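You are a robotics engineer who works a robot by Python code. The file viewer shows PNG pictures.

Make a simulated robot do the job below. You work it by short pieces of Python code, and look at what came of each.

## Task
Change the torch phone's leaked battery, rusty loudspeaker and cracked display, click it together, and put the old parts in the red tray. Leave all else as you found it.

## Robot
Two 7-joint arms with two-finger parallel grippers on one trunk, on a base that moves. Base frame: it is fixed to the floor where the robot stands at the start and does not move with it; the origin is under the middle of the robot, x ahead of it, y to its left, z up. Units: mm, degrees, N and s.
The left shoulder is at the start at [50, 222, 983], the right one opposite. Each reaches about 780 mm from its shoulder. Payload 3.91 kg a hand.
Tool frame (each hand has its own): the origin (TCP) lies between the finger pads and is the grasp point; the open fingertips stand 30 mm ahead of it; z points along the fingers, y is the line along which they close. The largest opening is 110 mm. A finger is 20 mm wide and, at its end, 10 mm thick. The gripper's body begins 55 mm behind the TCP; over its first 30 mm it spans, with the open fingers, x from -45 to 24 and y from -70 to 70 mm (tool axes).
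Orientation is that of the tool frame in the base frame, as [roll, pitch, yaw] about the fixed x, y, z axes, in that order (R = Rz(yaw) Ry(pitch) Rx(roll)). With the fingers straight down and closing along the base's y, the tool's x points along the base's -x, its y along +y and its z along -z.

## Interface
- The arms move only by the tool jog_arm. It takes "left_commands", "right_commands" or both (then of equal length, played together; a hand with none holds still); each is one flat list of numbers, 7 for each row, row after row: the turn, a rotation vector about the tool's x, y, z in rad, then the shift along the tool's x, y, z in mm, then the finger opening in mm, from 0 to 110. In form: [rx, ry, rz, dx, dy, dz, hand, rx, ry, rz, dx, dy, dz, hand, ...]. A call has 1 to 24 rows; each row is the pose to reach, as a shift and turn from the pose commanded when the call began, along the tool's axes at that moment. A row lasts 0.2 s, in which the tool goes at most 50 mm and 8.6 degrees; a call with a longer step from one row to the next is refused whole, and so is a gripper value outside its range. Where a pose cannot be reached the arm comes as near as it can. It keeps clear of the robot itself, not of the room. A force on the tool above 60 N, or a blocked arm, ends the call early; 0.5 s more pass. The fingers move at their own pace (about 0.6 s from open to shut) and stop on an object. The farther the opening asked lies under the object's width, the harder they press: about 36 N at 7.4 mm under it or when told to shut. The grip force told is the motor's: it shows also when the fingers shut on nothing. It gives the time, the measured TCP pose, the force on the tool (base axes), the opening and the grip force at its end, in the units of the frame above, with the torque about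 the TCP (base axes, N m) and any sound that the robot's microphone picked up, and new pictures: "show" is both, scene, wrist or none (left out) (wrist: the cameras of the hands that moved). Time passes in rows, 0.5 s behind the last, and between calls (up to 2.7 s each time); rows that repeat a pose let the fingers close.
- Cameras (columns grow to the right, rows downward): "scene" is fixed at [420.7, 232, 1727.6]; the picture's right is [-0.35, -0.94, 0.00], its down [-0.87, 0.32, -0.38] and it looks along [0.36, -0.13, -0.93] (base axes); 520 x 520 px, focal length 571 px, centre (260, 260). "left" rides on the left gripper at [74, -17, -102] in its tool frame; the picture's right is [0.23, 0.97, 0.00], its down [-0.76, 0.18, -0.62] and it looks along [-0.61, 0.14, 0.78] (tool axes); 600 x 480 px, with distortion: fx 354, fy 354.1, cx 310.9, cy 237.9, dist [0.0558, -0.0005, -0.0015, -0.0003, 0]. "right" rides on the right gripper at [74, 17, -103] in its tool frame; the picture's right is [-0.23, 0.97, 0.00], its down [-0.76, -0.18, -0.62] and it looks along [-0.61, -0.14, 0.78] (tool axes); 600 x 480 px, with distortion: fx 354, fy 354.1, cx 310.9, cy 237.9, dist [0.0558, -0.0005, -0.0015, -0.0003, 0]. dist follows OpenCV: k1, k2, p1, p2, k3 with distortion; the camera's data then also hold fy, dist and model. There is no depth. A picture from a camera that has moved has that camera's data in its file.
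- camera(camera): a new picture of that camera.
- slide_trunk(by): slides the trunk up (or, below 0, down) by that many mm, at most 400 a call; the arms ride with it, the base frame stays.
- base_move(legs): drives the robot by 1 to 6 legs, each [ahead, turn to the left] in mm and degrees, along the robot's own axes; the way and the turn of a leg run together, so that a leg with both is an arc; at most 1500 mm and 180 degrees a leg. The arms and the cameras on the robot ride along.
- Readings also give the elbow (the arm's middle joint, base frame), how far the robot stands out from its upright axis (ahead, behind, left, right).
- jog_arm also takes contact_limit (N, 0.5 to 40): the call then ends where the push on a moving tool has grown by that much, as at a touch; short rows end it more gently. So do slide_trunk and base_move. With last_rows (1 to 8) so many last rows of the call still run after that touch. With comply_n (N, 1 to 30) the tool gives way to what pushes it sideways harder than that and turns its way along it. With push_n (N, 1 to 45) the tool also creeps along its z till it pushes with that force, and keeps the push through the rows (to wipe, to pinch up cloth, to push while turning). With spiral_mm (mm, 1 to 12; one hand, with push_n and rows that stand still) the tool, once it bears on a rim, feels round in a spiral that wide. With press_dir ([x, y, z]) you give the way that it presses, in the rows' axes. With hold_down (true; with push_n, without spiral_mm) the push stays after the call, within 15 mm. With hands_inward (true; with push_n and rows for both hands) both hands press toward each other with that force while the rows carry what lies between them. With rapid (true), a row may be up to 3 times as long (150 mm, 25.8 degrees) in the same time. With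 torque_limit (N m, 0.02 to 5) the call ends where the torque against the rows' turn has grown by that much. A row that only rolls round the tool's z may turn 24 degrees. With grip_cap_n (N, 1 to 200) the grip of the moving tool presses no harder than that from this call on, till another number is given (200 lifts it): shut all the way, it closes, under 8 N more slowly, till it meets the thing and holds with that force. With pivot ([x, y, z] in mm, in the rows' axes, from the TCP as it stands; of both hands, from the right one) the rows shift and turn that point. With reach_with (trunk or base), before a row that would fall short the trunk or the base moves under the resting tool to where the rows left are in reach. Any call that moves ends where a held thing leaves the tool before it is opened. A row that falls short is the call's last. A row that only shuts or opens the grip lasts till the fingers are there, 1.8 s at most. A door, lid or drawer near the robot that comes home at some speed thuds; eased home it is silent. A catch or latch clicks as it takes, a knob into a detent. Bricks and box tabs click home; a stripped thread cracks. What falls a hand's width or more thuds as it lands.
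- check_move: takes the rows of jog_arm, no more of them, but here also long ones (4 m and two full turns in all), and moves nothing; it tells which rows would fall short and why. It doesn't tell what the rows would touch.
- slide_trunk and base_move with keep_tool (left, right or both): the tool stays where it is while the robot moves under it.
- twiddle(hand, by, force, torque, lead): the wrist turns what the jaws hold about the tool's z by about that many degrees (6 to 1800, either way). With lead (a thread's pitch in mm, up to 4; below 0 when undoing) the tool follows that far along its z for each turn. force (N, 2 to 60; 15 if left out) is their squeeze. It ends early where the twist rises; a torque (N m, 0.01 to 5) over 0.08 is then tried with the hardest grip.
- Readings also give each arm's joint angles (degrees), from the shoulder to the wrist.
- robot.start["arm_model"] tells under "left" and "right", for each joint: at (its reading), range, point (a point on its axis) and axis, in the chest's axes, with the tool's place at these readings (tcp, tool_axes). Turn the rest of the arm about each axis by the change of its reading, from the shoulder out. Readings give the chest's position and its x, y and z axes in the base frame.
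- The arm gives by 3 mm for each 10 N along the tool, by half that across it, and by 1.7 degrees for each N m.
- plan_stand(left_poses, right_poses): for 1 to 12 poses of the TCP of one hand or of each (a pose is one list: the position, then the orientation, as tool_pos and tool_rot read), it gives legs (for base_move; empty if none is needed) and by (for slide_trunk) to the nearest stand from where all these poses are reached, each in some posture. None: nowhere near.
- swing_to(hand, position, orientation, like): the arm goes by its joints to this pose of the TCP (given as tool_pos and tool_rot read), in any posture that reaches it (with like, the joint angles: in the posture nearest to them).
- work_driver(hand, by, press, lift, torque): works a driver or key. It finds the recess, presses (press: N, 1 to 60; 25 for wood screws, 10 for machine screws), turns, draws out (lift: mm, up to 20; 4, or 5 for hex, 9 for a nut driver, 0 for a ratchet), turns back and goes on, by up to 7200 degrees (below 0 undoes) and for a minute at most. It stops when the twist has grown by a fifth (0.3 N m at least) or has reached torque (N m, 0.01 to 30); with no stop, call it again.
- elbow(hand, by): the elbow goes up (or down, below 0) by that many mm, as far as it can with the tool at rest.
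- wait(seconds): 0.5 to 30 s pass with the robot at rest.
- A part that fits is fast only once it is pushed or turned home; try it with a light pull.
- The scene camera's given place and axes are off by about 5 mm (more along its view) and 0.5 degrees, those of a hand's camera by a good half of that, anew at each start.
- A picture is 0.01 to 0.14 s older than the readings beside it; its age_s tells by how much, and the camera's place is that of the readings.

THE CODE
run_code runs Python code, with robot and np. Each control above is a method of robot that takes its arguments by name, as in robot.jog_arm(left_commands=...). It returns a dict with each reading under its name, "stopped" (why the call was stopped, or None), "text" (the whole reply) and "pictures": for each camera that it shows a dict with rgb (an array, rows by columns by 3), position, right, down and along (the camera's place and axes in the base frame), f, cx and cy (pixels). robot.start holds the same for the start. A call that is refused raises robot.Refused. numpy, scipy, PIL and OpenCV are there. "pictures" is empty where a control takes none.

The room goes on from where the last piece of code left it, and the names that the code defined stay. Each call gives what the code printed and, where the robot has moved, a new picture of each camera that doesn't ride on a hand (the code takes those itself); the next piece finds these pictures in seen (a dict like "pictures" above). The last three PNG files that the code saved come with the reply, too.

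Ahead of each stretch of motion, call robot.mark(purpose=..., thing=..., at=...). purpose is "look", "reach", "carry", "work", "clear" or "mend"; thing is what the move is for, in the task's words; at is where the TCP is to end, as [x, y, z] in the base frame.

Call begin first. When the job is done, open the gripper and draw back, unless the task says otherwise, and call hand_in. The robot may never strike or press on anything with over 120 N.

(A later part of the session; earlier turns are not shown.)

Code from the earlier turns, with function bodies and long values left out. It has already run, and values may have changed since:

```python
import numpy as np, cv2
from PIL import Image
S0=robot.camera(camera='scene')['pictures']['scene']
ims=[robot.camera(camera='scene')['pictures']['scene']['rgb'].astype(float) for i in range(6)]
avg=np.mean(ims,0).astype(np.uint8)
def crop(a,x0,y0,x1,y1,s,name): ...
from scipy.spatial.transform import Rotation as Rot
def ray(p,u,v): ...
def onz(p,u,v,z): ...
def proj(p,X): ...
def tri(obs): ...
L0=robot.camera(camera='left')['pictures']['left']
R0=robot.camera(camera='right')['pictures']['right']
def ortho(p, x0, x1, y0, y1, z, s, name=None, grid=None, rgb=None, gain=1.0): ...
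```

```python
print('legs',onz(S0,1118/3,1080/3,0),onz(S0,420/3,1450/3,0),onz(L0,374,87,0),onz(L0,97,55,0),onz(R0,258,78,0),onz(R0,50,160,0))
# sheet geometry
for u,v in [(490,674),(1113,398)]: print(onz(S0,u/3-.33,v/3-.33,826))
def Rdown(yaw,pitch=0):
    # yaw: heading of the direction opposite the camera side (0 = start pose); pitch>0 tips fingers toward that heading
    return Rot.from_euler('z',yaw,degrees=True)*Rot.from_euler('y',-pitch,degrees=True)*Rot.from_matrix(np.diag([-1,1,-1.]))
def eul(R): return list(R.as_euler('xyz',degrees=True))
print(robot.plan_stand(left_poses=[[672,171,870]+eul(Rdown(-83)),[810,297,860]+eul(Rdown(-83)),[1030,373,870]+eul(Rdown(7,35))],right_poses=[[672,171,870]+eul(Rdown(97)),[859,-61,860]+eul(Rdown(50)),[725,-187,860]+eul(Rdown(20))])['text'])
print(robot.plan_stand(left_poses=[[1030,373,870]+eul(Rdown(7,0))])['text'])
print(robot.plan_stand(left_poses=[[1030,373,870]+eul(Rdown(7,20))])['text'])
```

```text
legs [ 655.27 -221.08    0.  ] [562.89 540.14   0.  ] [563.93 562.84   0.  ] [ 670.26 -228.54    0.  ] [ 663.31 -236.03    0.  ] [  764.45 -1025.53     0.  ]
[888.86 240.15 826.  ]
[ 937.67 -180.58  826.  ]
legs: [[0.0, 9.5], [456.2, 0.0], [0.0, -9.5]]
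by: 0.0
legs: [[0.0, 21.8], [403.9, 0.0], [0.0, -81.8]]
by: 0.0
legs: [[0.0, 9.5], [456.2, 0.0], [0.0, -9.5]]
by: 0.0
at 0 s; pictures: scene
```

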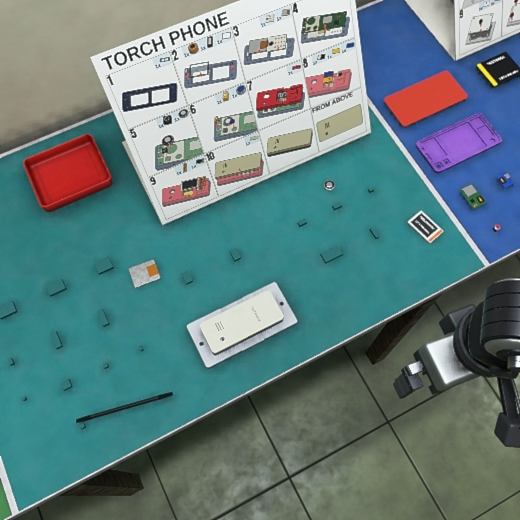

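```python
AM=robot.start['arm_model']
def fk(hand,q):
    m=AM[hand];R=np.eye(3);t=np.zeros(3);pts=[]
    for i in range(7):
        a=np.array(m['axis'][i]);a/=np.linalg.norm(a);p=np.array(m['point'][i])
        pts.append(R@p+t)
        Ri=Rot.from_rotvec(a*np.radians(q[i]-m['at'][i])).as_matrix()
        t=R@(p-Ri@p)+t;R=R@Ri
    return R@np.array(m['tcp'])+t, R@np.array(m['tool_axes']).T, pts
from scipy.optimize import least_squares
def ik(hand,P,R,chest,hd,q0):
    C=Rot.from_euler('z',hd,degrees=True)
    Pc=C.inv().apply(np.array(P)-chest);Rc=(C.inv()*R)
    rg=np.array(AM[hand]['range'])
    def f(q):
        p,r,_=fk(hand,q)
        return np.r_[p-Pc,300*(Rot.from_matrix(r)*Rc.inv()).as_rotvec(),0.003*(q-q0)]
    s=least_squares(f,np.clip(q0,rg[:,0]+2.1,rg[:,1]-2.1),bounds=(rg[:,0]+2,rg[:,1]-2))
    return s.x.round(0),round(np.linalg.norm(s.fun[:6]),1),(C.apply(fk(hand,s.x)[2][3])+chest).round(0)
qL=np.array(AM['left']['at']);qR=np.array(AM['right']['at'])
for ch in ([340,89,983],[370,92,983],[370,92,1080]):
    ch=np.array(ch,float);print(ch)
    for n,h,P,R in [('ph','left',[672,171,870],Rdown(-83)),('ph+','left',[672,171,870],Rdown(97)),('disp','left',[810,297,860],Rdown(-83)),('tray35','left',[1030,373,870],Rdown(7,35)),('tray25','left',[1030,373,870],Rdown(7,25)),('tray15','left',[1030,373,870],Rdown(7,15)),
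      ('ph','right',[672,171,870],Rdown(97)),('sp','right',[859,-61,860],Rdown(50)),('bat','right',[725,-187,860],Rdown(20))]:
        print(n,h,ik(h,P,R,ch,7.2,qL if h=='left' else qR))
```

```text
[340.  89. 983.]
ph left (array([-64., 145.,  79., 122., 110., -78.,  -6.]), np.float64(46.5), array([ 571.,  498., 1092.]))
ph+ left (array([-64., 145.,  79., 120., 111., -78., 170.]), np.float64(48.2), array([ 572.,  498., 1091.]))
disp left (array([-64., 145.,  66.,  92., 111., -79., -39.]), np.float64(21.6), array([ 573.,  499., 1087.]))
tray35 left (array([-64., 145.,  55.,  76.,  91., -43.,  44.]), np.float64(83.7), array([ 573.,  501., 1084.]))
tray25 left (array([-64., 145.,  57.,  74., 100., -50.,  36.]), np.float64(101.9), array([ 573.,  501., 1084.]))
tray15 left (array([-64., 145.,  58.,  71., 107., -58.,  31.]), np.float64(123.2), array([ 573.,  500., 1085.]))
ph right (array([  86.,    6.,  -71.,  104.,  -90.,  109., -170.]), np.float64(13.4), array([714., -98., 968.]))
sp right (array([  91.,   42.,  -79.,   92.,  -90.,  101., -170.]), np.float64(22.3), array([ 673., -278.,  992.]))
bat right (array([ 102.,   77.,  -89.,  122.,  -81.,   99., -148.]), np.float64(0.0), array([ 535., -399., 1001.]))
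[370.  92. 983.]
ph left (array([-64., 145.,  81., 127., 111., -78.,  -1.]), np.float64(42.6), array([ 601.,  501., 1092.]))
ph+ left (array([-60., 145.,  76., 123., 115., -76., 170.]), np.float64(51.0), array([ 594.,  500., 1105.]))
disp left (array([-64., 145.,  67.,  96., 110., -81., -35.]), np.float64(4.8), array([ 602.,  502., 1088.]))
tray35 left (array([-64., 145.,  56.,  79.,  89., -45.,  46.]), np.float64(59.8), array([ 603.,  504., 1084.]))
tray25 left (array([-64., 145.,  58.,  76.,  99., -53.,  38.]), np.float64(78.0), array([ 603.,  503., 1085.]))
tray15 left (array([-64., 145.,  59.,  73., 106., -60.,  33.]), np.float64(99.2), array([ 603.,  503., 1085.]))
ph right (array([  96.,    8.,  -80.,  108.,  -81.,   98., -169.]), np.float64(0.0), array([ 743., -105., 1016.]))
sp right (array([  88.,   45.,  -75.,   97.,  -90.,  104., -170.]), np.float64(5.8), array([ 695., -288.,  981.]))
bat right (array([ 104.,   82.,  -89.,  128.,  -80.,  100., -146.]), np.float64(0.0), array([ 543., -405.,  997.]))
[ 370.   92. 1080.]
ph left (array([-64., 145.,  63., 131.,  99., -62.,  -0.]), np.float64(62.2), array([ 603.,  503., 1183.]))
ph+ left (array([-64., 145.,  62., 127., 104., -62., 170.]), np.float64(68.2), array([ 603.,  503., 1183.]))
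disp left (array([-64., 145.,  51., 103., 107., -62., -34.]), np.float64(27.8), array([ 603.,  504., 1180.]))
tray35 left (array([-64., 145.,  43.,  85.,  83., -32.,  57.]), np.float64(88.1), array([ 603.,  506., 1177.]))
tray25 left (array([-64., 145.,  45.,  82.,  98., -39.,  44.]), np.float64(101.4), array([ 603.,  506., 1178.]))
tray15 left (array([-64., 145.,  46.,  79., 108., -46.,  35.]), np.float64(118.8), array([ 603.,  505., 1178.]))
ph right (array([  89.,    8.,  -93.,  110.,  -92.,   87., -168.]), np.float64(0.0), array([ 745., -108., 1076.]))
sp right (array([  92.,   46.,  -99.,   98.,  -90.,   83., -170.]), np.float64(5.6), array([ 692., -294., 1086.]))
bat right (array([  94.,   83., -101.,  129.,  -94.,   84., -146.]), np.float64(0.0), array([ 539., -406., 1080.]))
at 0 s; pictures: none, as the robot has not moved
```

```python
rng=np.random.default_rng(0)
def ikall(hand,P,R,chest,hd,n=25):
    rg=np.array(AM[hand]['range']);out=[]
    for i in range(n):
        q0=rng.uniform(rg[:,0],rg[:,1])
        q,e,el=ik(hand,P,R,chest,hd,q0)
        if e<1: out.append((np.min(np.minimum(q-rg[:,0],rg[:,1]-q)),q,el))
    out.sort(key=lambda a:-a[0]);return out
ch=np.array([350,90,1030.])
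for n,h,P,R in [('ph','left',[672,171,870],Rdown(-83)),('ph','left',[672,171,870],Rdown(97)),('tray30','left',[1030,373,870],Rdown(7,30)),('ph','right',[672,171,870],Rdown(97)),('ph','right',[672,171,870],Rdown(-83))]:
    print(n,h)
    for o in ikall(h,P,R,ch,7.2)[:7]: print('  ',o)
```

```text
ph left
   (np.float64(3.0), array([  73.,   20.,  -67.,  118.,   83., -112.,    3.]), array([634., 436., 952.]))
   (np.float64(2.0), array([ 152.,   -7., -145.,  118.,  -19.,   36.,  139.]), array([ 530.,  290., 1281.]))
   (np.float64(2.0), array([  72.,   20.,  -66.,  118.,   83., -113.,    3.]), array([634., 435., 950.]))
   (np.float64(2.0), array([  72.,   20.,  -66.,  118.,   83., -113.,    3.]), array([634., 435., 950.]))
   (np.float64(2.0), array([  72.,   20.,  -66.,  118.,   83., -113.,    3.]), array([634., 435., 950.]))
   (np.float64(2.0), array([ 152.,   -7., -145.,  118.,  -19.,   36.,  139.]), array([ 530.,  290., 1281.]))
   (np.float64(2.0), array([  72.,   20.,  -66.,  118.,   83., -113.,    3.]), array([634., 435., 950.]))
ph left
   (np.float64(26.0), array([ 119.,   21., -112.,  118.,  -70.,   68.,   -2.]), array([ 613.,  435., 1160.]))
   (np.float64(26.0), array([ 121.,   20., -115.,  118.,  -69.,   66.,   -3.]), array([ 609.,  430., 1171.]))
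   (np.float64(26.0), array([ 97.,  25., -91., 118., -83.,  88.,   3.]), array([ 633.,  457., 1066.]))
   (np.float64(3.0), array([ 150.,   -5., -144.,  118.,  157.,  -37.,  143.]), array([ 535.,  300., 1279.]))
   (np.float64(2.0), array([ 72.,  20., -66., 118., -97., 113.,   3.]), array([634., 435., 950.]))
   (np.float64(2.0), array([ 133.,   13., -127.,  118.,  123.,  -54.,  170.]), array([ 586.,  394., 1222.]))
   (np.float64(2.0), array([ 133.,   13., -127.,  118.,  123.,  -54.,  170.]), array([ 586.,  394., 1222.]))
tray30 left
   (np.float64(33.0), array([ 76.,  10., -39.,  39.,  34., -76.,  15.]), array([655., 390., 973.]))
   (np.float64(30.0), array([ 74.,   7., -30.,  39.,  25., -78.,  12.]), array([656., 379., 965.]))
   (np.float64(30.0), array([  99.,   14., -117.,   39.,  103.,  -54.,   25.]), array([ 653.,  409., 1067.]))
   (np.float64(26.0), array([ 72.,   3., -18.,  39.,  15., -79.,   9.]), array([657., 364., 958.]))
   (np.float64(23.0), array([ 72.,   0.,  -9.,  39.,   7., -80.,   5.]), array([658., 352., 955.]))
   (np.float64(21.0), array([ 71.,  -2.,  -2.,  39.,  -0., -80.,   3.]), array([659., 341., 954.]))
   (np.float64(20.0), array([ 102.,   13., -127.,   39.,  112.,  -51.,   24.]), array([ 653.,  403., 1078.]))
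ph right
   (np.float64(29.0), array([ 115.,    6., -108.,  106.,  111.,  -70.,    3.]), array([ 699., -102., 1151.]))
   (np.float64(28.0), array([ 117.,    5., -110.,  106.,  114.,  -68.,    2.]), array([ 694.,  -98., 1162.]))
   (np.float64(24.0), array([ 127.,    1., -119.,  106.,  124.,  -58.,   -5.]), array([ 666.,  -80., 1203.]))
   (np.float64(22.0), array([ 92.,   9., -86., 106.,  93., -93.,   8.]), array([ 725., -112., 1043.]))
   (np.float64(5.0), array([ 136.,   -5., -127.,  106.,  -43.,   50.,  167.]), array([ 634.,  -56., 1234.]))
   (np.float64(2.0), array([ 133.,   -3., -124.,  106.,  -47.,   52.,  170.]), array([ 645.,  -64., 1225.]))
   (np.float64(2.0), array([ 133.,   -3., -124.,  106.,  -47.,   52.,  170.]), array([ 645.,  -64., 1225.]))
ph right
   (np.float64(24.0), array([ 126.,    1., -118.,  106.,  -57.,   59.,   -4.]), array([ 670.,  -82., 1199.]))
   (np.float64(9.0), array([ 139.,   -7., -129.,  106.,  142.,  -48.,  163.]), array([ 622.,  -47., 1243.]))
   (np.float64(2.0), array([ 133.,   -3., -124.,  106.,  133.,  -52.,  170.]), array([ 645.,  -64., 1225.]))
   (np.float64(2.0), array([  73.,    5.,  -69.,  106., -102.,  113.,    6.]), array([713., -93., 951.]))
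at 0 s; pictures: none, as the robot has not moved
```

```python
from scipy.spatial.transform import Slerp
ST=dict(robot.start); PICS={}
def upd(r,quiet=False):
    for k,v in r.items():
        if k not in('pictures','text'): ST[k]=v
    if not quiet:
        ex=[l for l in r['text'].split('\n') if not any(l.startswith(s) for s in ('left_','right_','trunk travel','robot x','stands out','chest','time'))]
        print('t=%.1f'%r.get('time',-1),'stopped:',r.get('stopped'),'|',' ; '.join(ex))
    return r
def pose(h): return np.array(ST[h+'_tool_pos'],float),Rot.from_euler('xyz',ST[h+'_tool_rot'],degrees=True)
def st(h):
    print(' ',h,ST[h+'_tool_pos'],ST[h+'_tool_rot'],'F',ST[h+'_contact_force'],'T',ST[h+'_wrist_torque'],'w',ST[h+'_gripper_width'],'g',ST[h+'_grip_force'],'q',ST[h+'_joint angles'])
GRIP={'left':110.,'right':110.}
def path_rows(h,wps,vmax=40,wmax=7.0,n=None,blend=25,ease=True):
    # wps: list of (P,R,opening); smooth path through near the waypoints, ending exactly on the last
    P0,R0=pose(h);Ps=[P0];Rs=[R0];Gs=[GRIP[h]]
    for P,R,g in wps:
        Ps.append(np.array(P,float) if P is not None else Ps[-1]);Rs.append(R if R is not None else Rs[-1]);Gs.append(g if g is not None else Gs[-1])
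    Ps=np.array(Ps)
    seg=[max(np.linalg.norm(Ps[i+1]-Ps[i])/vmax,np.degrees((Rs[i+1]*Rs[i].inv()).magnitude())/wmax,1e-3) for i in range(len(wps))]
    T=np.r_[0,np.cumsum(seg)];sl=Slerp(T,Rot.concatenate(Rs))
    if n is None: n=int(min(24,max(2,np.ceil(T[-1]+(2 if ease else 0)))))
    a=min(2.,n/2.) if ease else 1e-6
    def s_of(k):
        v=T[-1]/(n-a)
        if k<a: return .5*v*k*k/a
        if k>n-a: return T[-1]-.5*v*(n-k)**2/a
        return v*(k-a/2)
    rows=[]
    for k in range(1,n+1):
        s=min(max(s_of(k),0),T[-1])
        w=min(blend/vmax,s,T[-1]-s)
        ss=s+np.linspace(-w,w,9)
        P=np.array([np.interp(ss,T,Ps[:,j]).mean() for j in range(3)])
        R=sl(s)
        rows+=list((R0.inv()*R).as_rotvec())+list(R0.inv().apply(P-P0))+[float(np.interp(s,T,Gs))]
    return [float(x) for x in rows],Gs[-1]
def go(h,wps,check=True,vmax=40,wmax=7.0,n=None,blend=25,ease=True,**kw):
    rows,g=path_rows(h,wps,vmax,wmax,n,blend,ease)
    if check:
        c=robot.check_move(**{h+'_commands':rows})
        if 'short' in c['text'] and 'no row' not in c['text'].lower(): print('CHECK:',c['text'])
    r=upd(robot.jog_arm(**{h+'_commands':rows},**kw));GRIP[h]=g;st(h);return r
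def snap(h,name=None,save=True,s=2):
    p=robot.camera(camera=h)['pictures'][h]
    if h!='scene':
        p['P'],p['R']=pose(h);p['hand']=h;p['w']=ST[h+'_gripper_width']
    if name:
        PICS[name]=p
        if save: Image.fromarray(p['rgb']).resize((int(p['rgb'].shape[1]*s),int(p['rgb'].shape[0]*s)),Image.BICUBIC).save(name+'.png')
    return p
L0['P'],L0['R']=pose('left');R0['P'],R0['R']=pose('right');L0['hand']='left';R0['hand']='right'
PICS['L0']=L0;PICS['R0']=R0
qt,e,el=ik('left',[330,90,1000],Rdown(-90),np.array([0,0,983.]),0,np.array([115,25,-108,118,105,-72,0.]))
print(qt,e,el)
for s in np.linspace(0,1,9):
    p,r,pts=fk('left',qL+(qt-qL)*s);print(p+[0,0,983],pts[3]+[0,0,983],r[:,2])
rows,g=path_rows('right',[([400,-270,1040],Rdown(0),70)])
print(robot.check_move(right_commands=rows))
```

```text
[130.  32. -94. 109. 127. -96. -13.] 0.0 [ 252.  365. 1149.]
[ 370.9  320.3 1027.6] [ 113.   442.5 1174. ] [ 0.  0. -1.]
[ 342.91  379.77 1023.05] [  57.85  482.42 1128.63] [ 0.09 -0.18 -0.98]
[330.99 397.61 996.49] [  37.82  508.68 1065.24] [ 0.14 -0.38 -0.92]
[340.72 373.69 970.88] [  56.78  519.61 1005.06] [ 0.14 -0.55 -0.82]
[359.85 316.85 963.12] [106.88 514.66 968.21] [ 0.05 -0.66 -0.75]
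[370.37 242.67 973.81] [170.93 494.46 967.61] [-0.07 -0.66 -0.75]
[363.28 169.67 990.17] [ 227.8   460.7  1005.27] [-0.15 -0.53 -0.83]
[345.01 114.9  999.08] [ 258.69  415.85 1072.09] [-0.12 -0.3  -0.95]
[ 330.92   89.98 1000.06] [ 252.4   362.86 1151.04] [ 0.01  0.01 -1.  ]
{'stopped': None, 'text': 'every row is in reach', 'every row is in reach': '', 'pictures': {}}
at 0 s; pictures: scene
```

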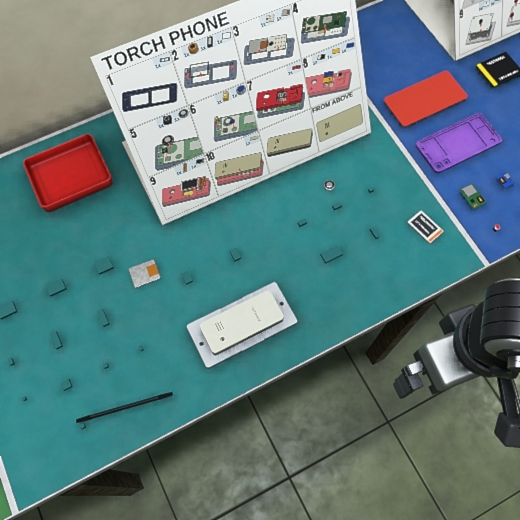

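```python
def go(h,wps,check=True,vmax=40,wmax=7.0,n=None,blend=25,ease=True,**kw):
    rows,g=path_rows(h,wps,vmax,wmax,n,blend,ease)
    if check:
        c=robot.check_move(**{h+'_commands':rows})
        if c['text']!='every row is in reach':
            print('CHECK:',c['text']);raise RuntimeError('not in reach')
    r=upd(robot.jog_arm(**{h+'_commands':rows},**kw));GRIP[h]=g;st(h);return r
robot.mark(purpose='reach',thing='new battery and loudspeaker',at=[330,-300,1040])
go('right',[([330,-300,1040],Rdown(0),110)])
robot.mark(purpose='reach',thing='back cover of the torch phone',at=[330,70,1000])
r=upd(robot.swing_to(hand='left',position=[330,70,1000],orientation=eul(Rdown(-90)),like=[130,30,-96,109,125,-94,-13]));st('left')
print(ST['stands out'],ST['chest position'])
snap('left','L1');snap('right','R1');
```

```text
t=2.4 stopped: None | right joints allow a turn about the tool's z of: [310.0, -40.0]
  right [330.3, -301.4, 1041.6] [179.8, 0.1, 180.0] F [-0.3, 0.3, 0.2] T [0.04, 0.03, -0.01] w 110.0 g 0.1 q [143.8, 63.7, -105.1, 106.9, -56.6, 114.5, -132.5]
t=7.7 stopped: None | 
  left [329.9, 70.1, 1000.1] [-179.8, 0.0, 90.1] F [1.4, -0.1, -0.5] T [0.01, -0.03, 0.02] w 110.2 g 0.0 q [130.6, 28.7, -94.8, 107.1, 128.4, -93.8, -11.6]
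[400.0, 293.0, 405.0, 547.0] [0.1, 0.7, 982.9]
at 8 s; pictures: scene, L1.png, R1.png
```

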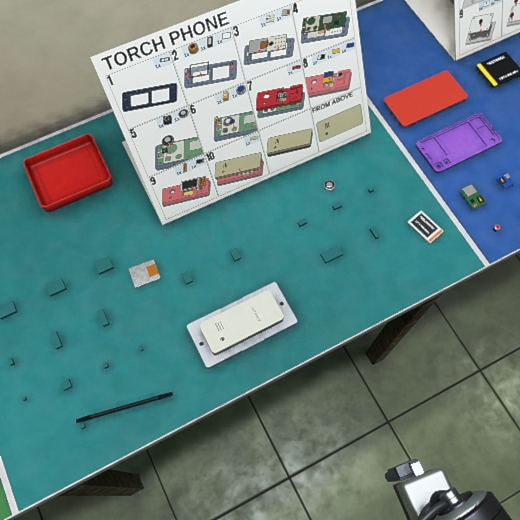

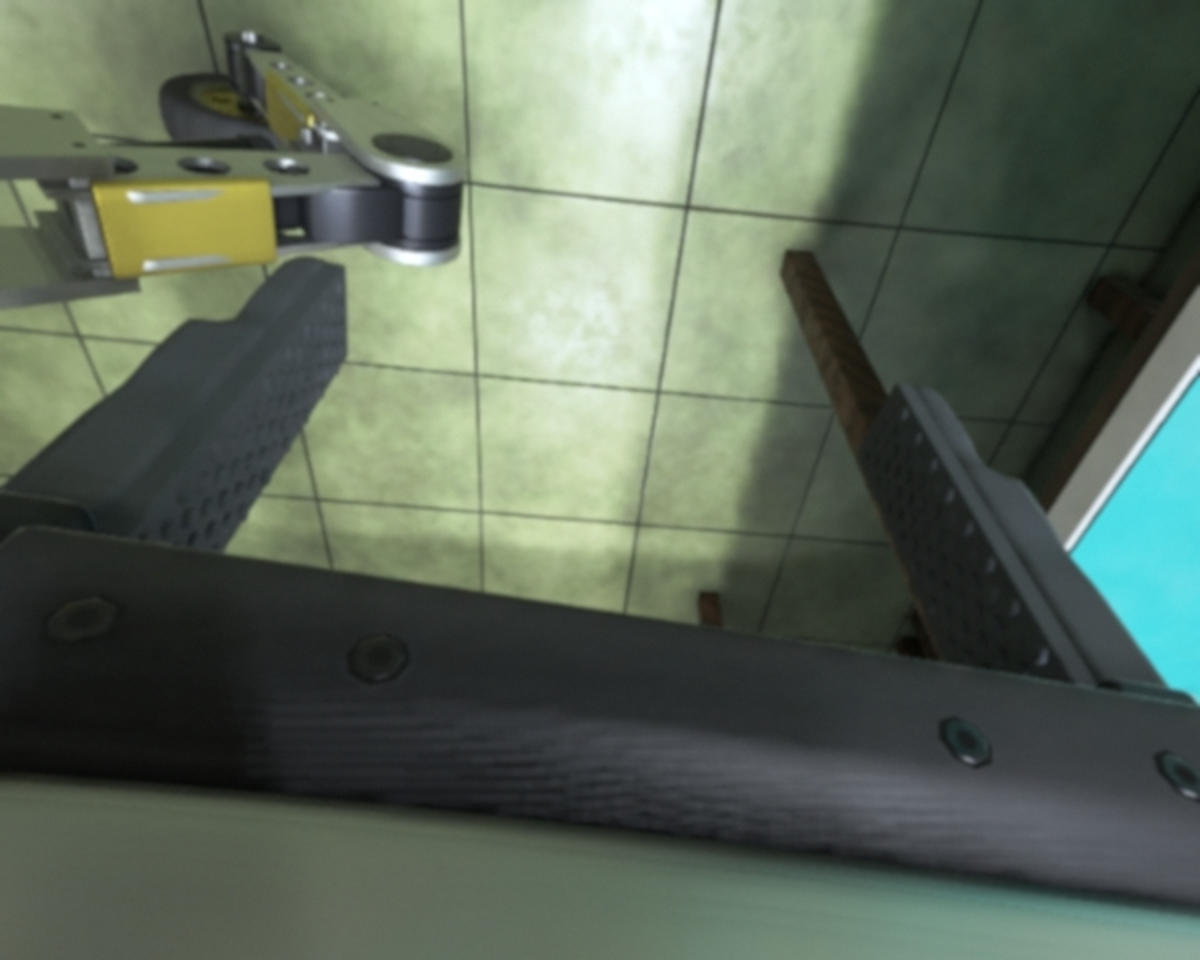

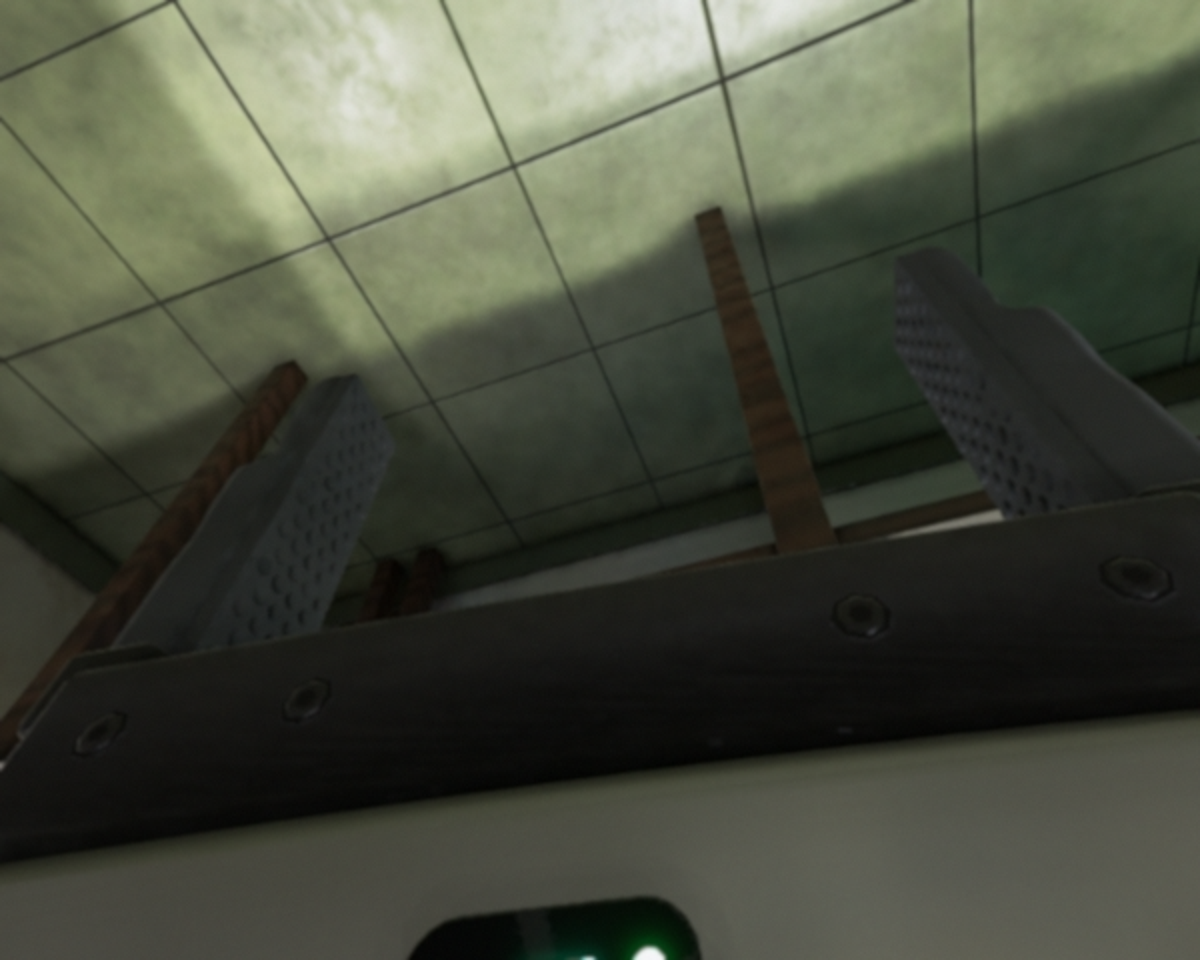

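```python
from scipy.optimize import fsolve
def arcs(legs):
    x=y=h=0
    for L,a in legs:
        for i in range(100):
            hh=h+np.radians(a)/200;x+=L/100*np.cos(hh);y+=L/100*np.sin(hh);h+=np.radians(a)/100
    return x,y,np.degrees(h)
L,a=fsolve(lambda v:np.array(arcs([[v[0],v[1]],[v[0],7.2-v[1]]])[:2])-[362,92],[180,25])
print(L,a)
robot.mark(purpose='reach',thing='back cover of the torch phone',at=[680,203,1000])
r=upd(robot.base_move(legs=[[float(L),float(a)],[float(L),float(7.2-a)]]));st('left');st('right')
print(ST['robot x, y, heading'],ST['chest position'],ST['chest axes'])
snap('left','L2');snap('right','R2');
```

```text
187.9582107019523 24.911915666797842
t=10.8 stopped: None | 
  left [682.3, 198.1, 1000.3] [-179.9, 0.2, 97.0] F [0.1, 0.1, 0.3] T [0.01, 0.03, 0.0] w 110.2 g 0.1 q [130.4, 28.8, -94.7, 107.1, 128.3, -93.9, -11.7]
  right [725.8, -168.4, 1041.5] [180.0, 0.0, -173.1] F [-0.2, 0.6, 0.7] T [0.02, -0.02, 0.0] w 110.0 g 0.0 q [144.5, 63.5, -106.0, 106.9, -56.4, 114.2, -132.6]
[364.3, 92.4, 6.8] [363.6, 91.3, 983.4] [[0.9928, 0.1201, -0.0001], [-0.1201, 0.9928, 0.0], [0.0001, 0.0, 1.0]]
at 11 s; pictures: scene, L2.png, R2.png
```

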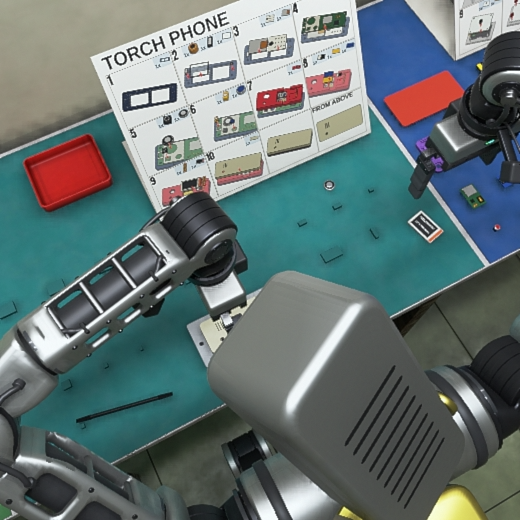

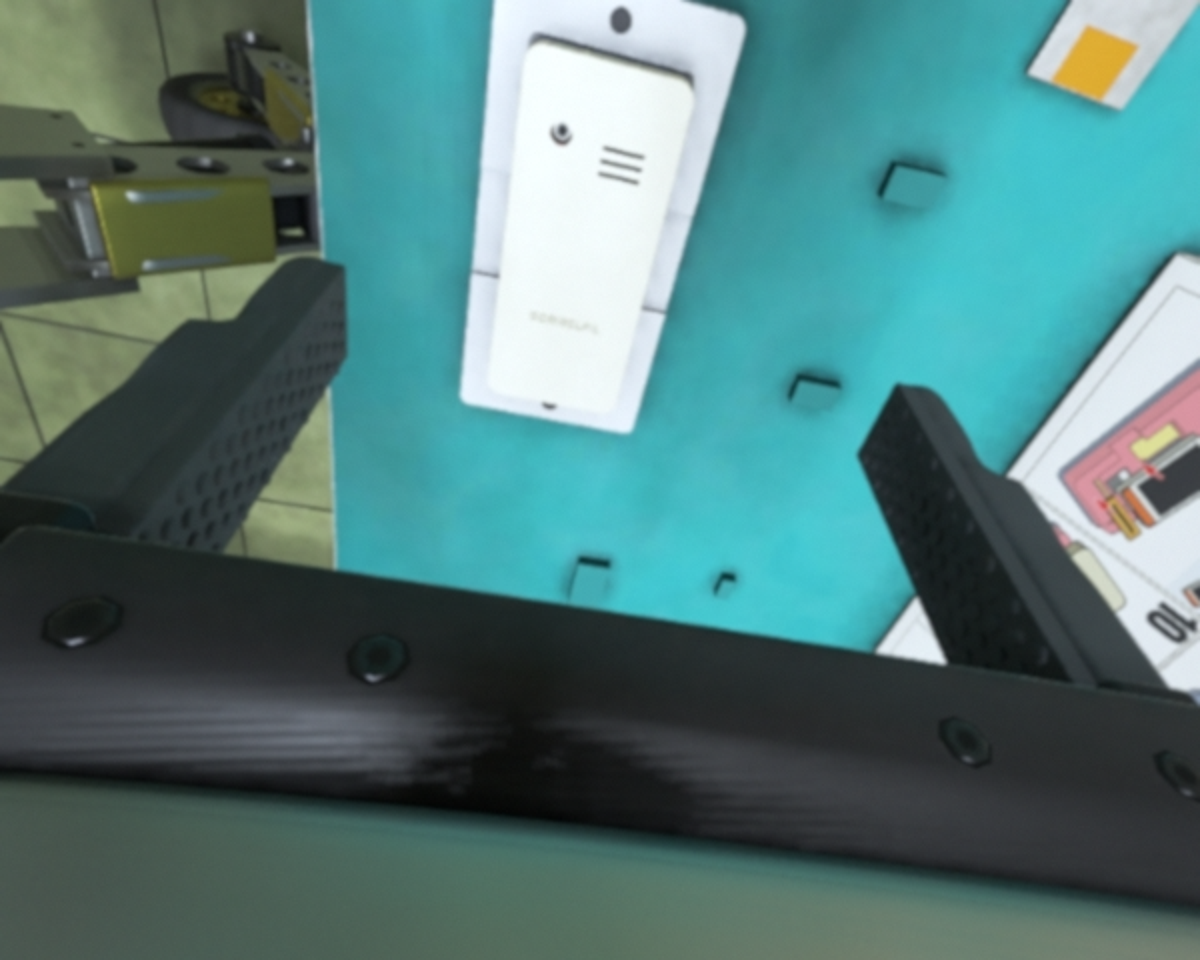

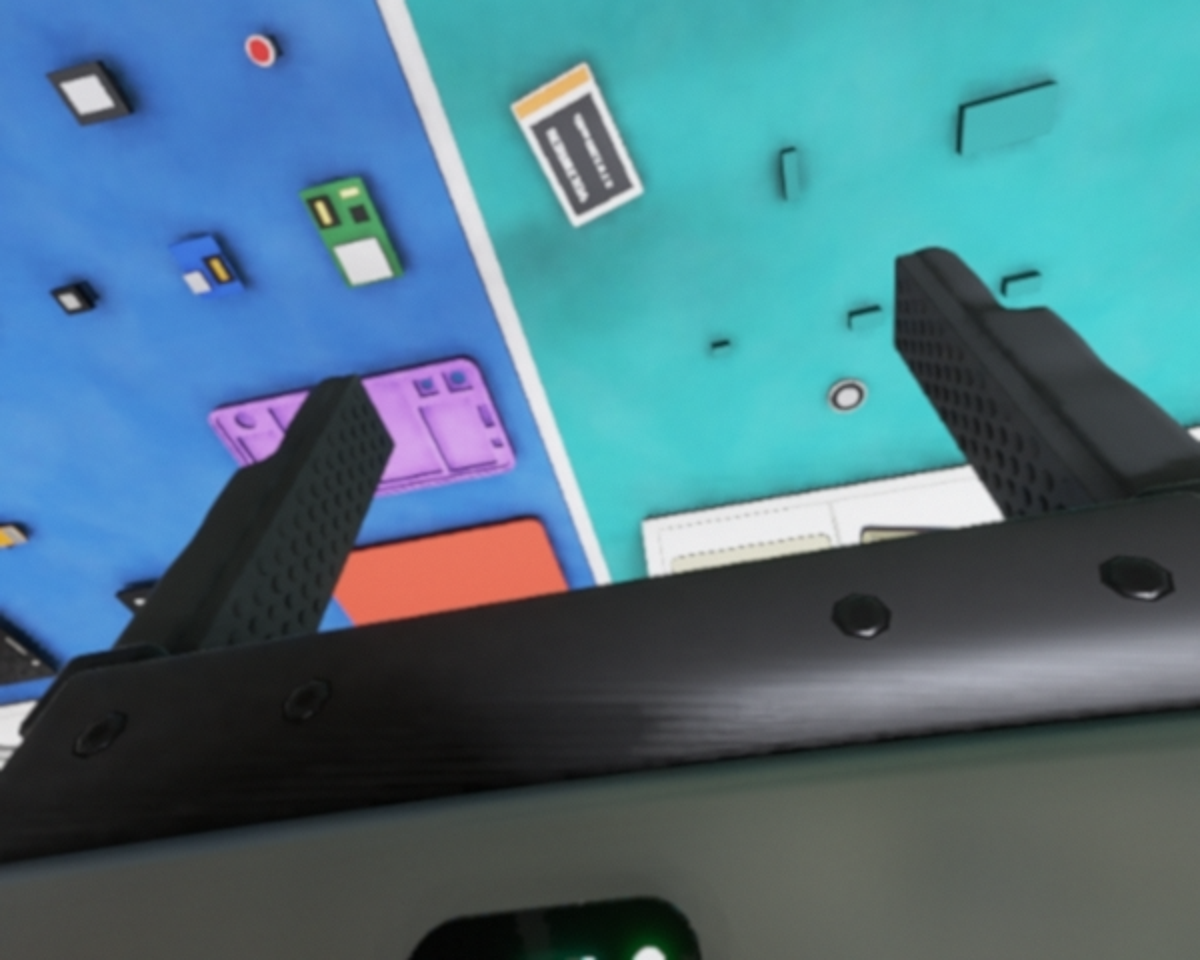

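```python
def toolcam(p):
    Ri=p['R'].inv()
    return dict(p,position=Ri.apply(p['position']-p['P']),right=Ri.apply(p['right']),down=Ri.apply(p['down']),along=Ri.apply(p['along']))
for n in ['L0','L1','L2','R0','R1','R2']:
    t=toolcam(PICS[n]);print(n,t['position'],np.round(np.r_[t['right'],t['down'],t['along']],4).tolist())
for n in ['L2','R2']:
    t=toolcam(PICS[n]);print(proj(t,[[10,-55,30],[-10,-55,30],[10,55,30],[-10,55,30]]))
def zoom(p,x0,y0,x1,y1,s,name=None,gain=1,pts=None,tick=10):
    a=p['rgb'] if isinstance(p,dict) else p
    im=np.array(Image.fromarray(a[y0:y1,x0:x1]).resize((int((x1-x0)*s),int((y1-y0)*s)),Image.BICUBIC))
    if gain!=1: im=(255*(im/255.)**(1/gain)).astype(np.uint8)
    for x in range(-(-x0//tick)*tick,x1,tick):
        c=int((x-x0+.5)*s);cv2.line(im,(c,0),(c,8),(255,0,255),1);cv2.putText(im,str(x),(c-12,20),0,.38,(255,0,255),1)
    for y in range(-(-y0//tick)*tick,y1,tick):
        c=int((y-y0+.5)*s);cv2.line(im,(0,c),(8,c),(255,0,255),1);cv2.putText(im,str(y),(9,c+4),0,.38,(255,0,255),1)
    if pts is not None:
        for u,v in pts: cv2.drawMarker(im,(int((u-x0+.5)*s),int((v-y0+.5)*s)),(255,0,0),cv2.MARKER_CROSS,9,1)
    if name: Image.fromarray(im).save(name)
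    return im
zoom(PICS['L2'],220,0,390,230,5,'a.png',gain=0.4)
t=toolcam(PICS['L2']);fp=proj(t,[[x,y,z] for x in(10,-10) for y in(55,-55) for z in (30,20,10,0,-10,-20)])
a=zoom(PICS['L2'],70,115,200,290,5,gain=1.8,pts=fp);b=zoom(PICS['L2'],415,175,545,350,5,gain=1.8,pts=fp)
Image.fromarray(np.hstack([a,b])).save('b.png')
print(tri([(S0,603/3-.33,1031/3-.33),(PICS['L2'],310,9.7)]),tri([(S0,667/3-.33,1017/3-.33),(PICS['L2'],280.3,66)]))
```

```text
L0 [  74.91  -17.97 -103.97] [0.227, 0.9739, -0.0008, -0.7604, 0.1768, -0.6249, -0.6085, 0.1424, 0.7806]
L1 [  73.93  -16.52 -101.04] [0.2279, 0.9736, -0.0023, -0.7609, 0.1767, -0.6243, -0.6074, 0.144, 0.7812]
L2 [  75.38  -16.37 -101.94] [0.227, 0.9739, -0.0008, -0.7625, 0.1772, -0.6223, -0.6059, 0.1418, 0.7829]
R0 [  73.22   17.38 -102.6 ] [-0.2289, 0.9735, 0.002, -0.7609, -0.1776, -0.6242, -0.6072, -0.1444, 0.7812]
R1 [  74.52   16.68 -100.6 ] [-0.2274, 0.9738, 0.0032, -0.7631, -0.1761, -0.6219, -0.6049, -0.1438, 0.7831]
R2 [  74.03   16.71 -101.9 ] [-0.2295, 0.9733, -0.0008, -0.7604, -0.1799, -0.6241, -0.6076, -0.1426, 0.7813]
[[173.6  135.67]
 [174.3  180.78]
 [438.13 192.1 ]
 [418.65 228.48]]
[[181.3  189.14]
 [201.23 225.88]
 [447.18 131.23]
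 [446.63 176.92]]
(array([666.18, 242.52, 820.51]), [1.85, 1.85]) (array([656.91, 208.23, 839.61]), [1.96, 1.96])
at 11 s; pictures: a.png, b.png
```

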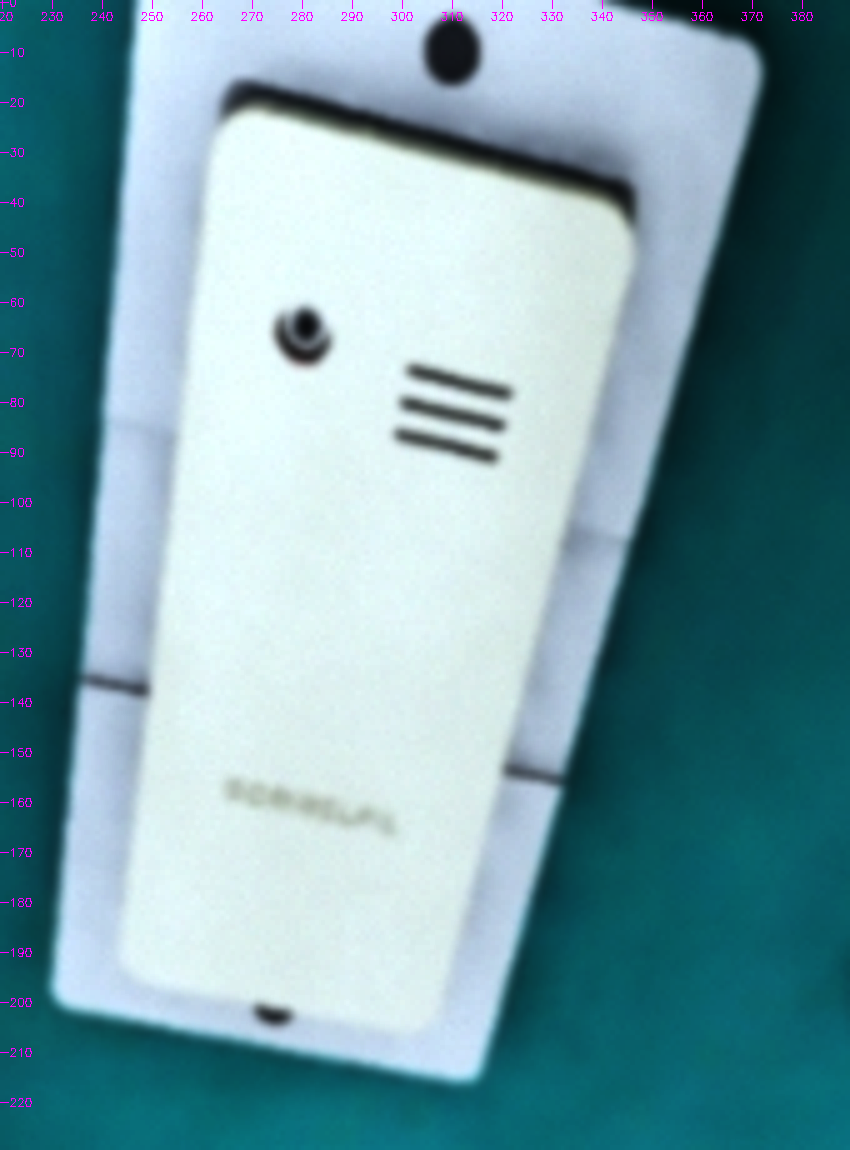

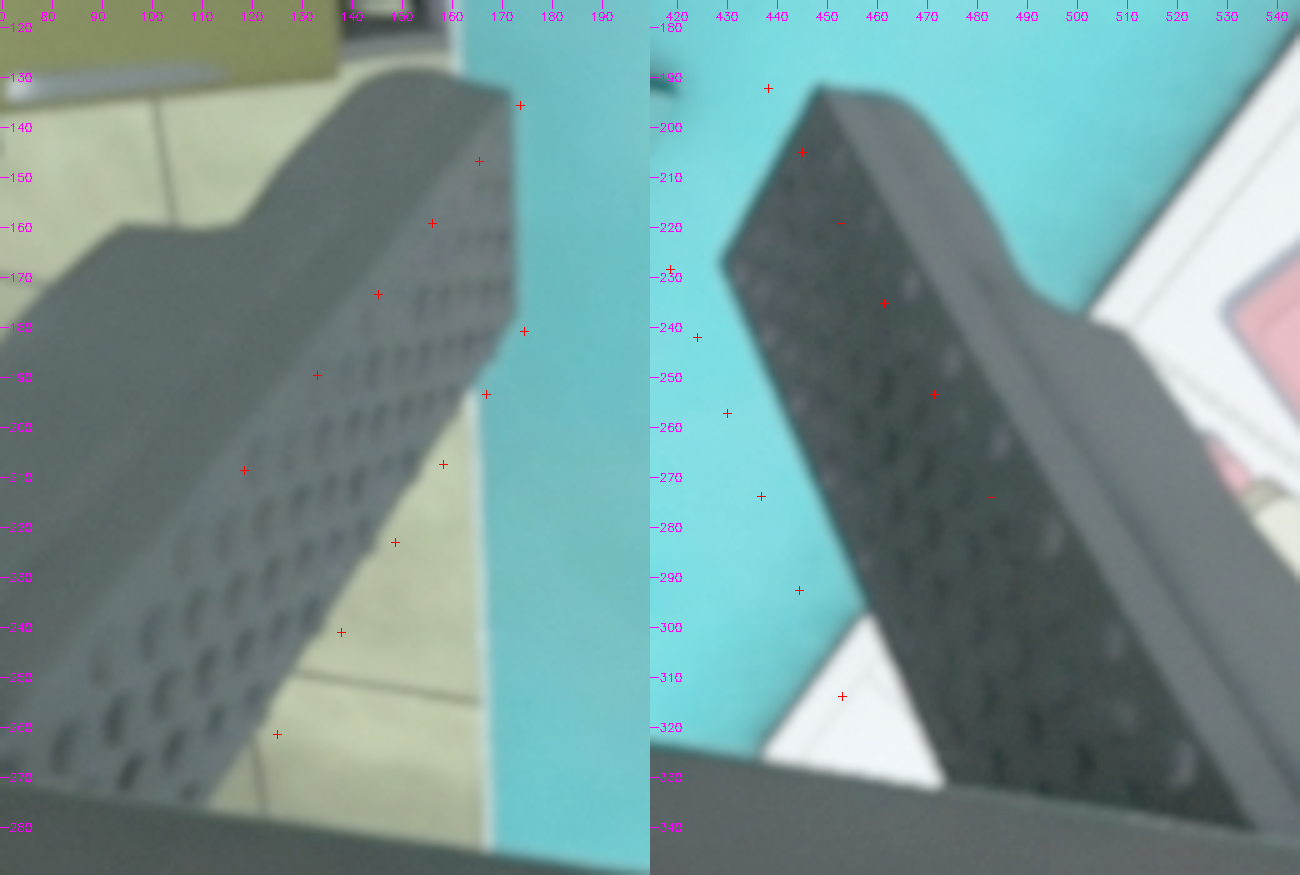

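```python
from scipy.ndimage import map_coordinates, gaussian_filter, gaussian_filter1d
def avgsnap(h,name,k=4,s=2,save=True):
    p=snap(h,None);a=[p['rgb'].astype(np.float32)]+[robot.camera(camera=h)['pictures'][h]['rgb'].astype(np.float32) for i in range(k-1)]
    p['f32']=np.mean(a,0);p['rgb']=p['f32'].round().astype(np.uint8);p['q']=list(ST[h+'_joint angles']);p['chest']=list(ST['chest position']);p['t']=ST['time'];PICS[name]=p
    if save: Image.fromarray(p['rgb']).resize((int(600*s),int(480*s)),Image.BICUBIC).save(name+'.png')
    return p
avgsnap('left','L2',save=False);avgsnap('right','R2',save=False)
def edges(img,uv,nrm,rng=4,sign=0,ch=None):
    # sub-pixel edge along normals
    img=img.astype(np.float32);t=np.arange(-rng-2,rng+2.01,.25);out=[];stv=[]
    for (u,v),n in zip(uv,nrm):
        tg=np.array([-n[1],n[0]])
        pr=np.mean([np.stack([map_coordinates(img[...,c],[v+t*n[1]+o*tg[1],u+t*n[0]+o*tg[0]],order=1,mode='nearest') for c in range(3)],1) for o in(-1,0,1)],0)
        g=gaussian_filter1d(pr,2.5,axis=0,order=1)*4
        if ch is not None: m=g@np.array(ch,float)*(sign or 1); m=m if sign else np.abs(m)
        elif sign: m=sign*g.mean(1)
        else: m=np.linalg.norm(g,axis=1)/1.732
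        m2=np.where(np.abs(t)<=rng,m,-1e9);i=int(np.argmax(m2))
        d=m[i-1]-2*m[i]+m[i+1];o=0.5*(m[i-1]-m[i+1])/d if d<0 else 0
        out.append(t[i]+np.clip(o,-1,1)*.25);stv.append(m[i] if abs(t[i])<rng-.2 else 0)
    return np.array(out),np.array(stv)
NOM={}
for h,ns in(('left',['L0','L1','L2']),('right',['R0','R1','R2'])):
    ts=[toolcam(PICS[n]) for n in ns]
    M=Rot.from_matrix([np.stack([t['right'],t['down'],t['along']],1) for t in ts]).mean()
    NOM[h]=(np.array([74.,-17,-102]) if h=='left' else np.array([74.,17,-102.5]),M)
INTR=dict(f=354.0,fy=354.1,cx=310.9,cy=237.9,dist=np.array([0.0558,-0.0005,-0.0015,-0.0003,0]))
def mk(pos,R): 
    M=R.as_matrix();return dict(INTR,position=np.array(pos),right=M[:,0],down=M[:,1],along=M[:,2])
def mount(h,x): return NOM[h][0]+x[:3], Rot.from_rotvec(np.radians(x[3:6]))*NOM[h][1]
def seg(a,b,n): return np.linspace(a,b,n)
def fingerlines(w):
    L=[]
    for s in(-1,1):
        y=s*w/2
        L+=[seg([8,y,30],[-8,y,30],9),seg([-10,y,27],[-10,y,-12],14),seg([10,y+s*1,30],[10,y+s*4,30],4),seg([10,y,27],[10,y,-12],10)]
    return L
def meas(cam,img,lines,rng=4,**kw):
    res=[]
    for X in lines:
        uv=proj(cam,X);tg=np.gradient(uv,axis=0);tg/=np.linalg.norm(tg,axis=1)[:,None];n=np.stack([tg[:,1],-tg[:,0]],1)
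        d,s=edges(img,uv,n,rng,**kw);res.append((uv+d[:,None]*n,n,s,d))
    return res
CAL={}
corn={'left':[(172,133.5),(173,178),(448.3,191.5),(428.5,227)],'right':[(178.3,188.3),(197.3,222.3),(447.8,129.8),(447.8,172.3)]}
for h,n in(('left','L2'),('right','R2')):
    C=[[10,-55,30],[-10,-55,30],[10,55,30],[-10,55,30]]
    pri=np.array([4,4,4,.3,.3,.3])
    x=least_squares(lambda x:np.r_[(proj(mk(*mount(h,x)),C)-corn[h]).ravel()/.5,x/pri],np.zeros(6)).x
    print(h,x,(proj(mk(*mount(h,x)),C)-corn[h]).ravel())
    for o in meas(mk(*mount(h,x)),PICS[n]['f32'],fingerlines(110),3): print('   ',o[3],o[2].mean().round(1))
    CAL[h]=x
```

```text
left [-1.61 -0.27  5.67  0.01 -0.32  0.23] [ 0.15 -1.32  0.34  1.42  0.33 -1.11 -0.93  1.23]
    [-0.02  0.01  0.03 -0.14 -0.05 -0.18 -0.03 -0.27 -0.16] 19.4
    [-1.4  -0.9  -1.51 -1.7  -1.33 -1.76 -1.7  -1.92 -2.1  -1.64 -2.22 -2.41 -1.84 -2.72] 24.9
    [ 0.28  0.33  0.2  -0.26] 23.8
    [ 3.24 -0.34 -0.5  -0.68 -0.63 -0.72 -0.79 -1.29 -1.65 -1.68] 3.8
    [-0.5  -0.34 -0.44 -0.35 -0.32 -0.38 -0.31 -0.21 -0.33] 39.3
    [0.87 0.93 0.96 0.87 0.93 0.98 0.96 1.02 0.93 1.07 0.99 0.99 0.98 1.22] 39.5
    [-0.87 -0.75 -0.49 -0.2 ] 33.7
    [ 3.25 -0.91 -0.88 -0.96 -1.   -0.88 -0.89 -0.75 -1.07 -0.83] 8.7
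right [-1.04 -0.16  2.28 -0.09 -0.45 -0.01] [-0.37 -1.61  1.13  1.67  0.06 -1.87 -0.72  2.13]
    [ 0.15  0.23  0.06  0.13  0.04 -0.05 -0.07 -0.07 -0.23] 44.9
    [-2.06 -2.1  -2.07 -1.99 -2.07 -2.16 -2.03 -2.18 -2.1  -2.2  -0.41 -2.26 -2.24 -2.36] 35.6
    [-0.56 -0.5  -0.46 -0.8 ] 29.0
    [-3.   -1.   -0.67 -0.89 -0.71 -0.84 -0.49 -1.22 -0.73 -0.86] 3.6
    [-0.82 -0.71 -0.6  -0.63 -0.56 -0.62 -0.6  -0.69 -0.54] 41.7
    [0.79 0.88 0.91 1.08 1.12 1.23 1.27 1.48 1.54 1.57 1.71 1.86 1.92 2.11] 42.4
    [0.05 0.07 0.34 0.73] 40.1
    [-3.25  0.81  1.    1.28  1.44  1.55  1.87  1.86  2.32  2.26] 3.1
at 11 s; pictures: none, as the robot has not moved
```

```python
ims=[]
SCR={'left':[(41,310.5),(189,329),(483,370.5),(590,387)],'right':[(49.5,366),(153.5,349.5),(430.5,307.5),(568,288.5)]}
for h,n in(('left','L2'),('right','R2')):
    ims.append(np.hstack([zoom(np.pad(PICS[n]['rgb'],((0,0),(0,30),(0,0))),int(u)-25,int(v)-22,int(u)+25,int(v)+22,7,gain=2.2,pts=[(u,v)]) for u,v in SCR[h]]))
Image.fromarray(np.vstack(ims)).save('a.png')
```

```text
at 11 s; pictures: a.png
```

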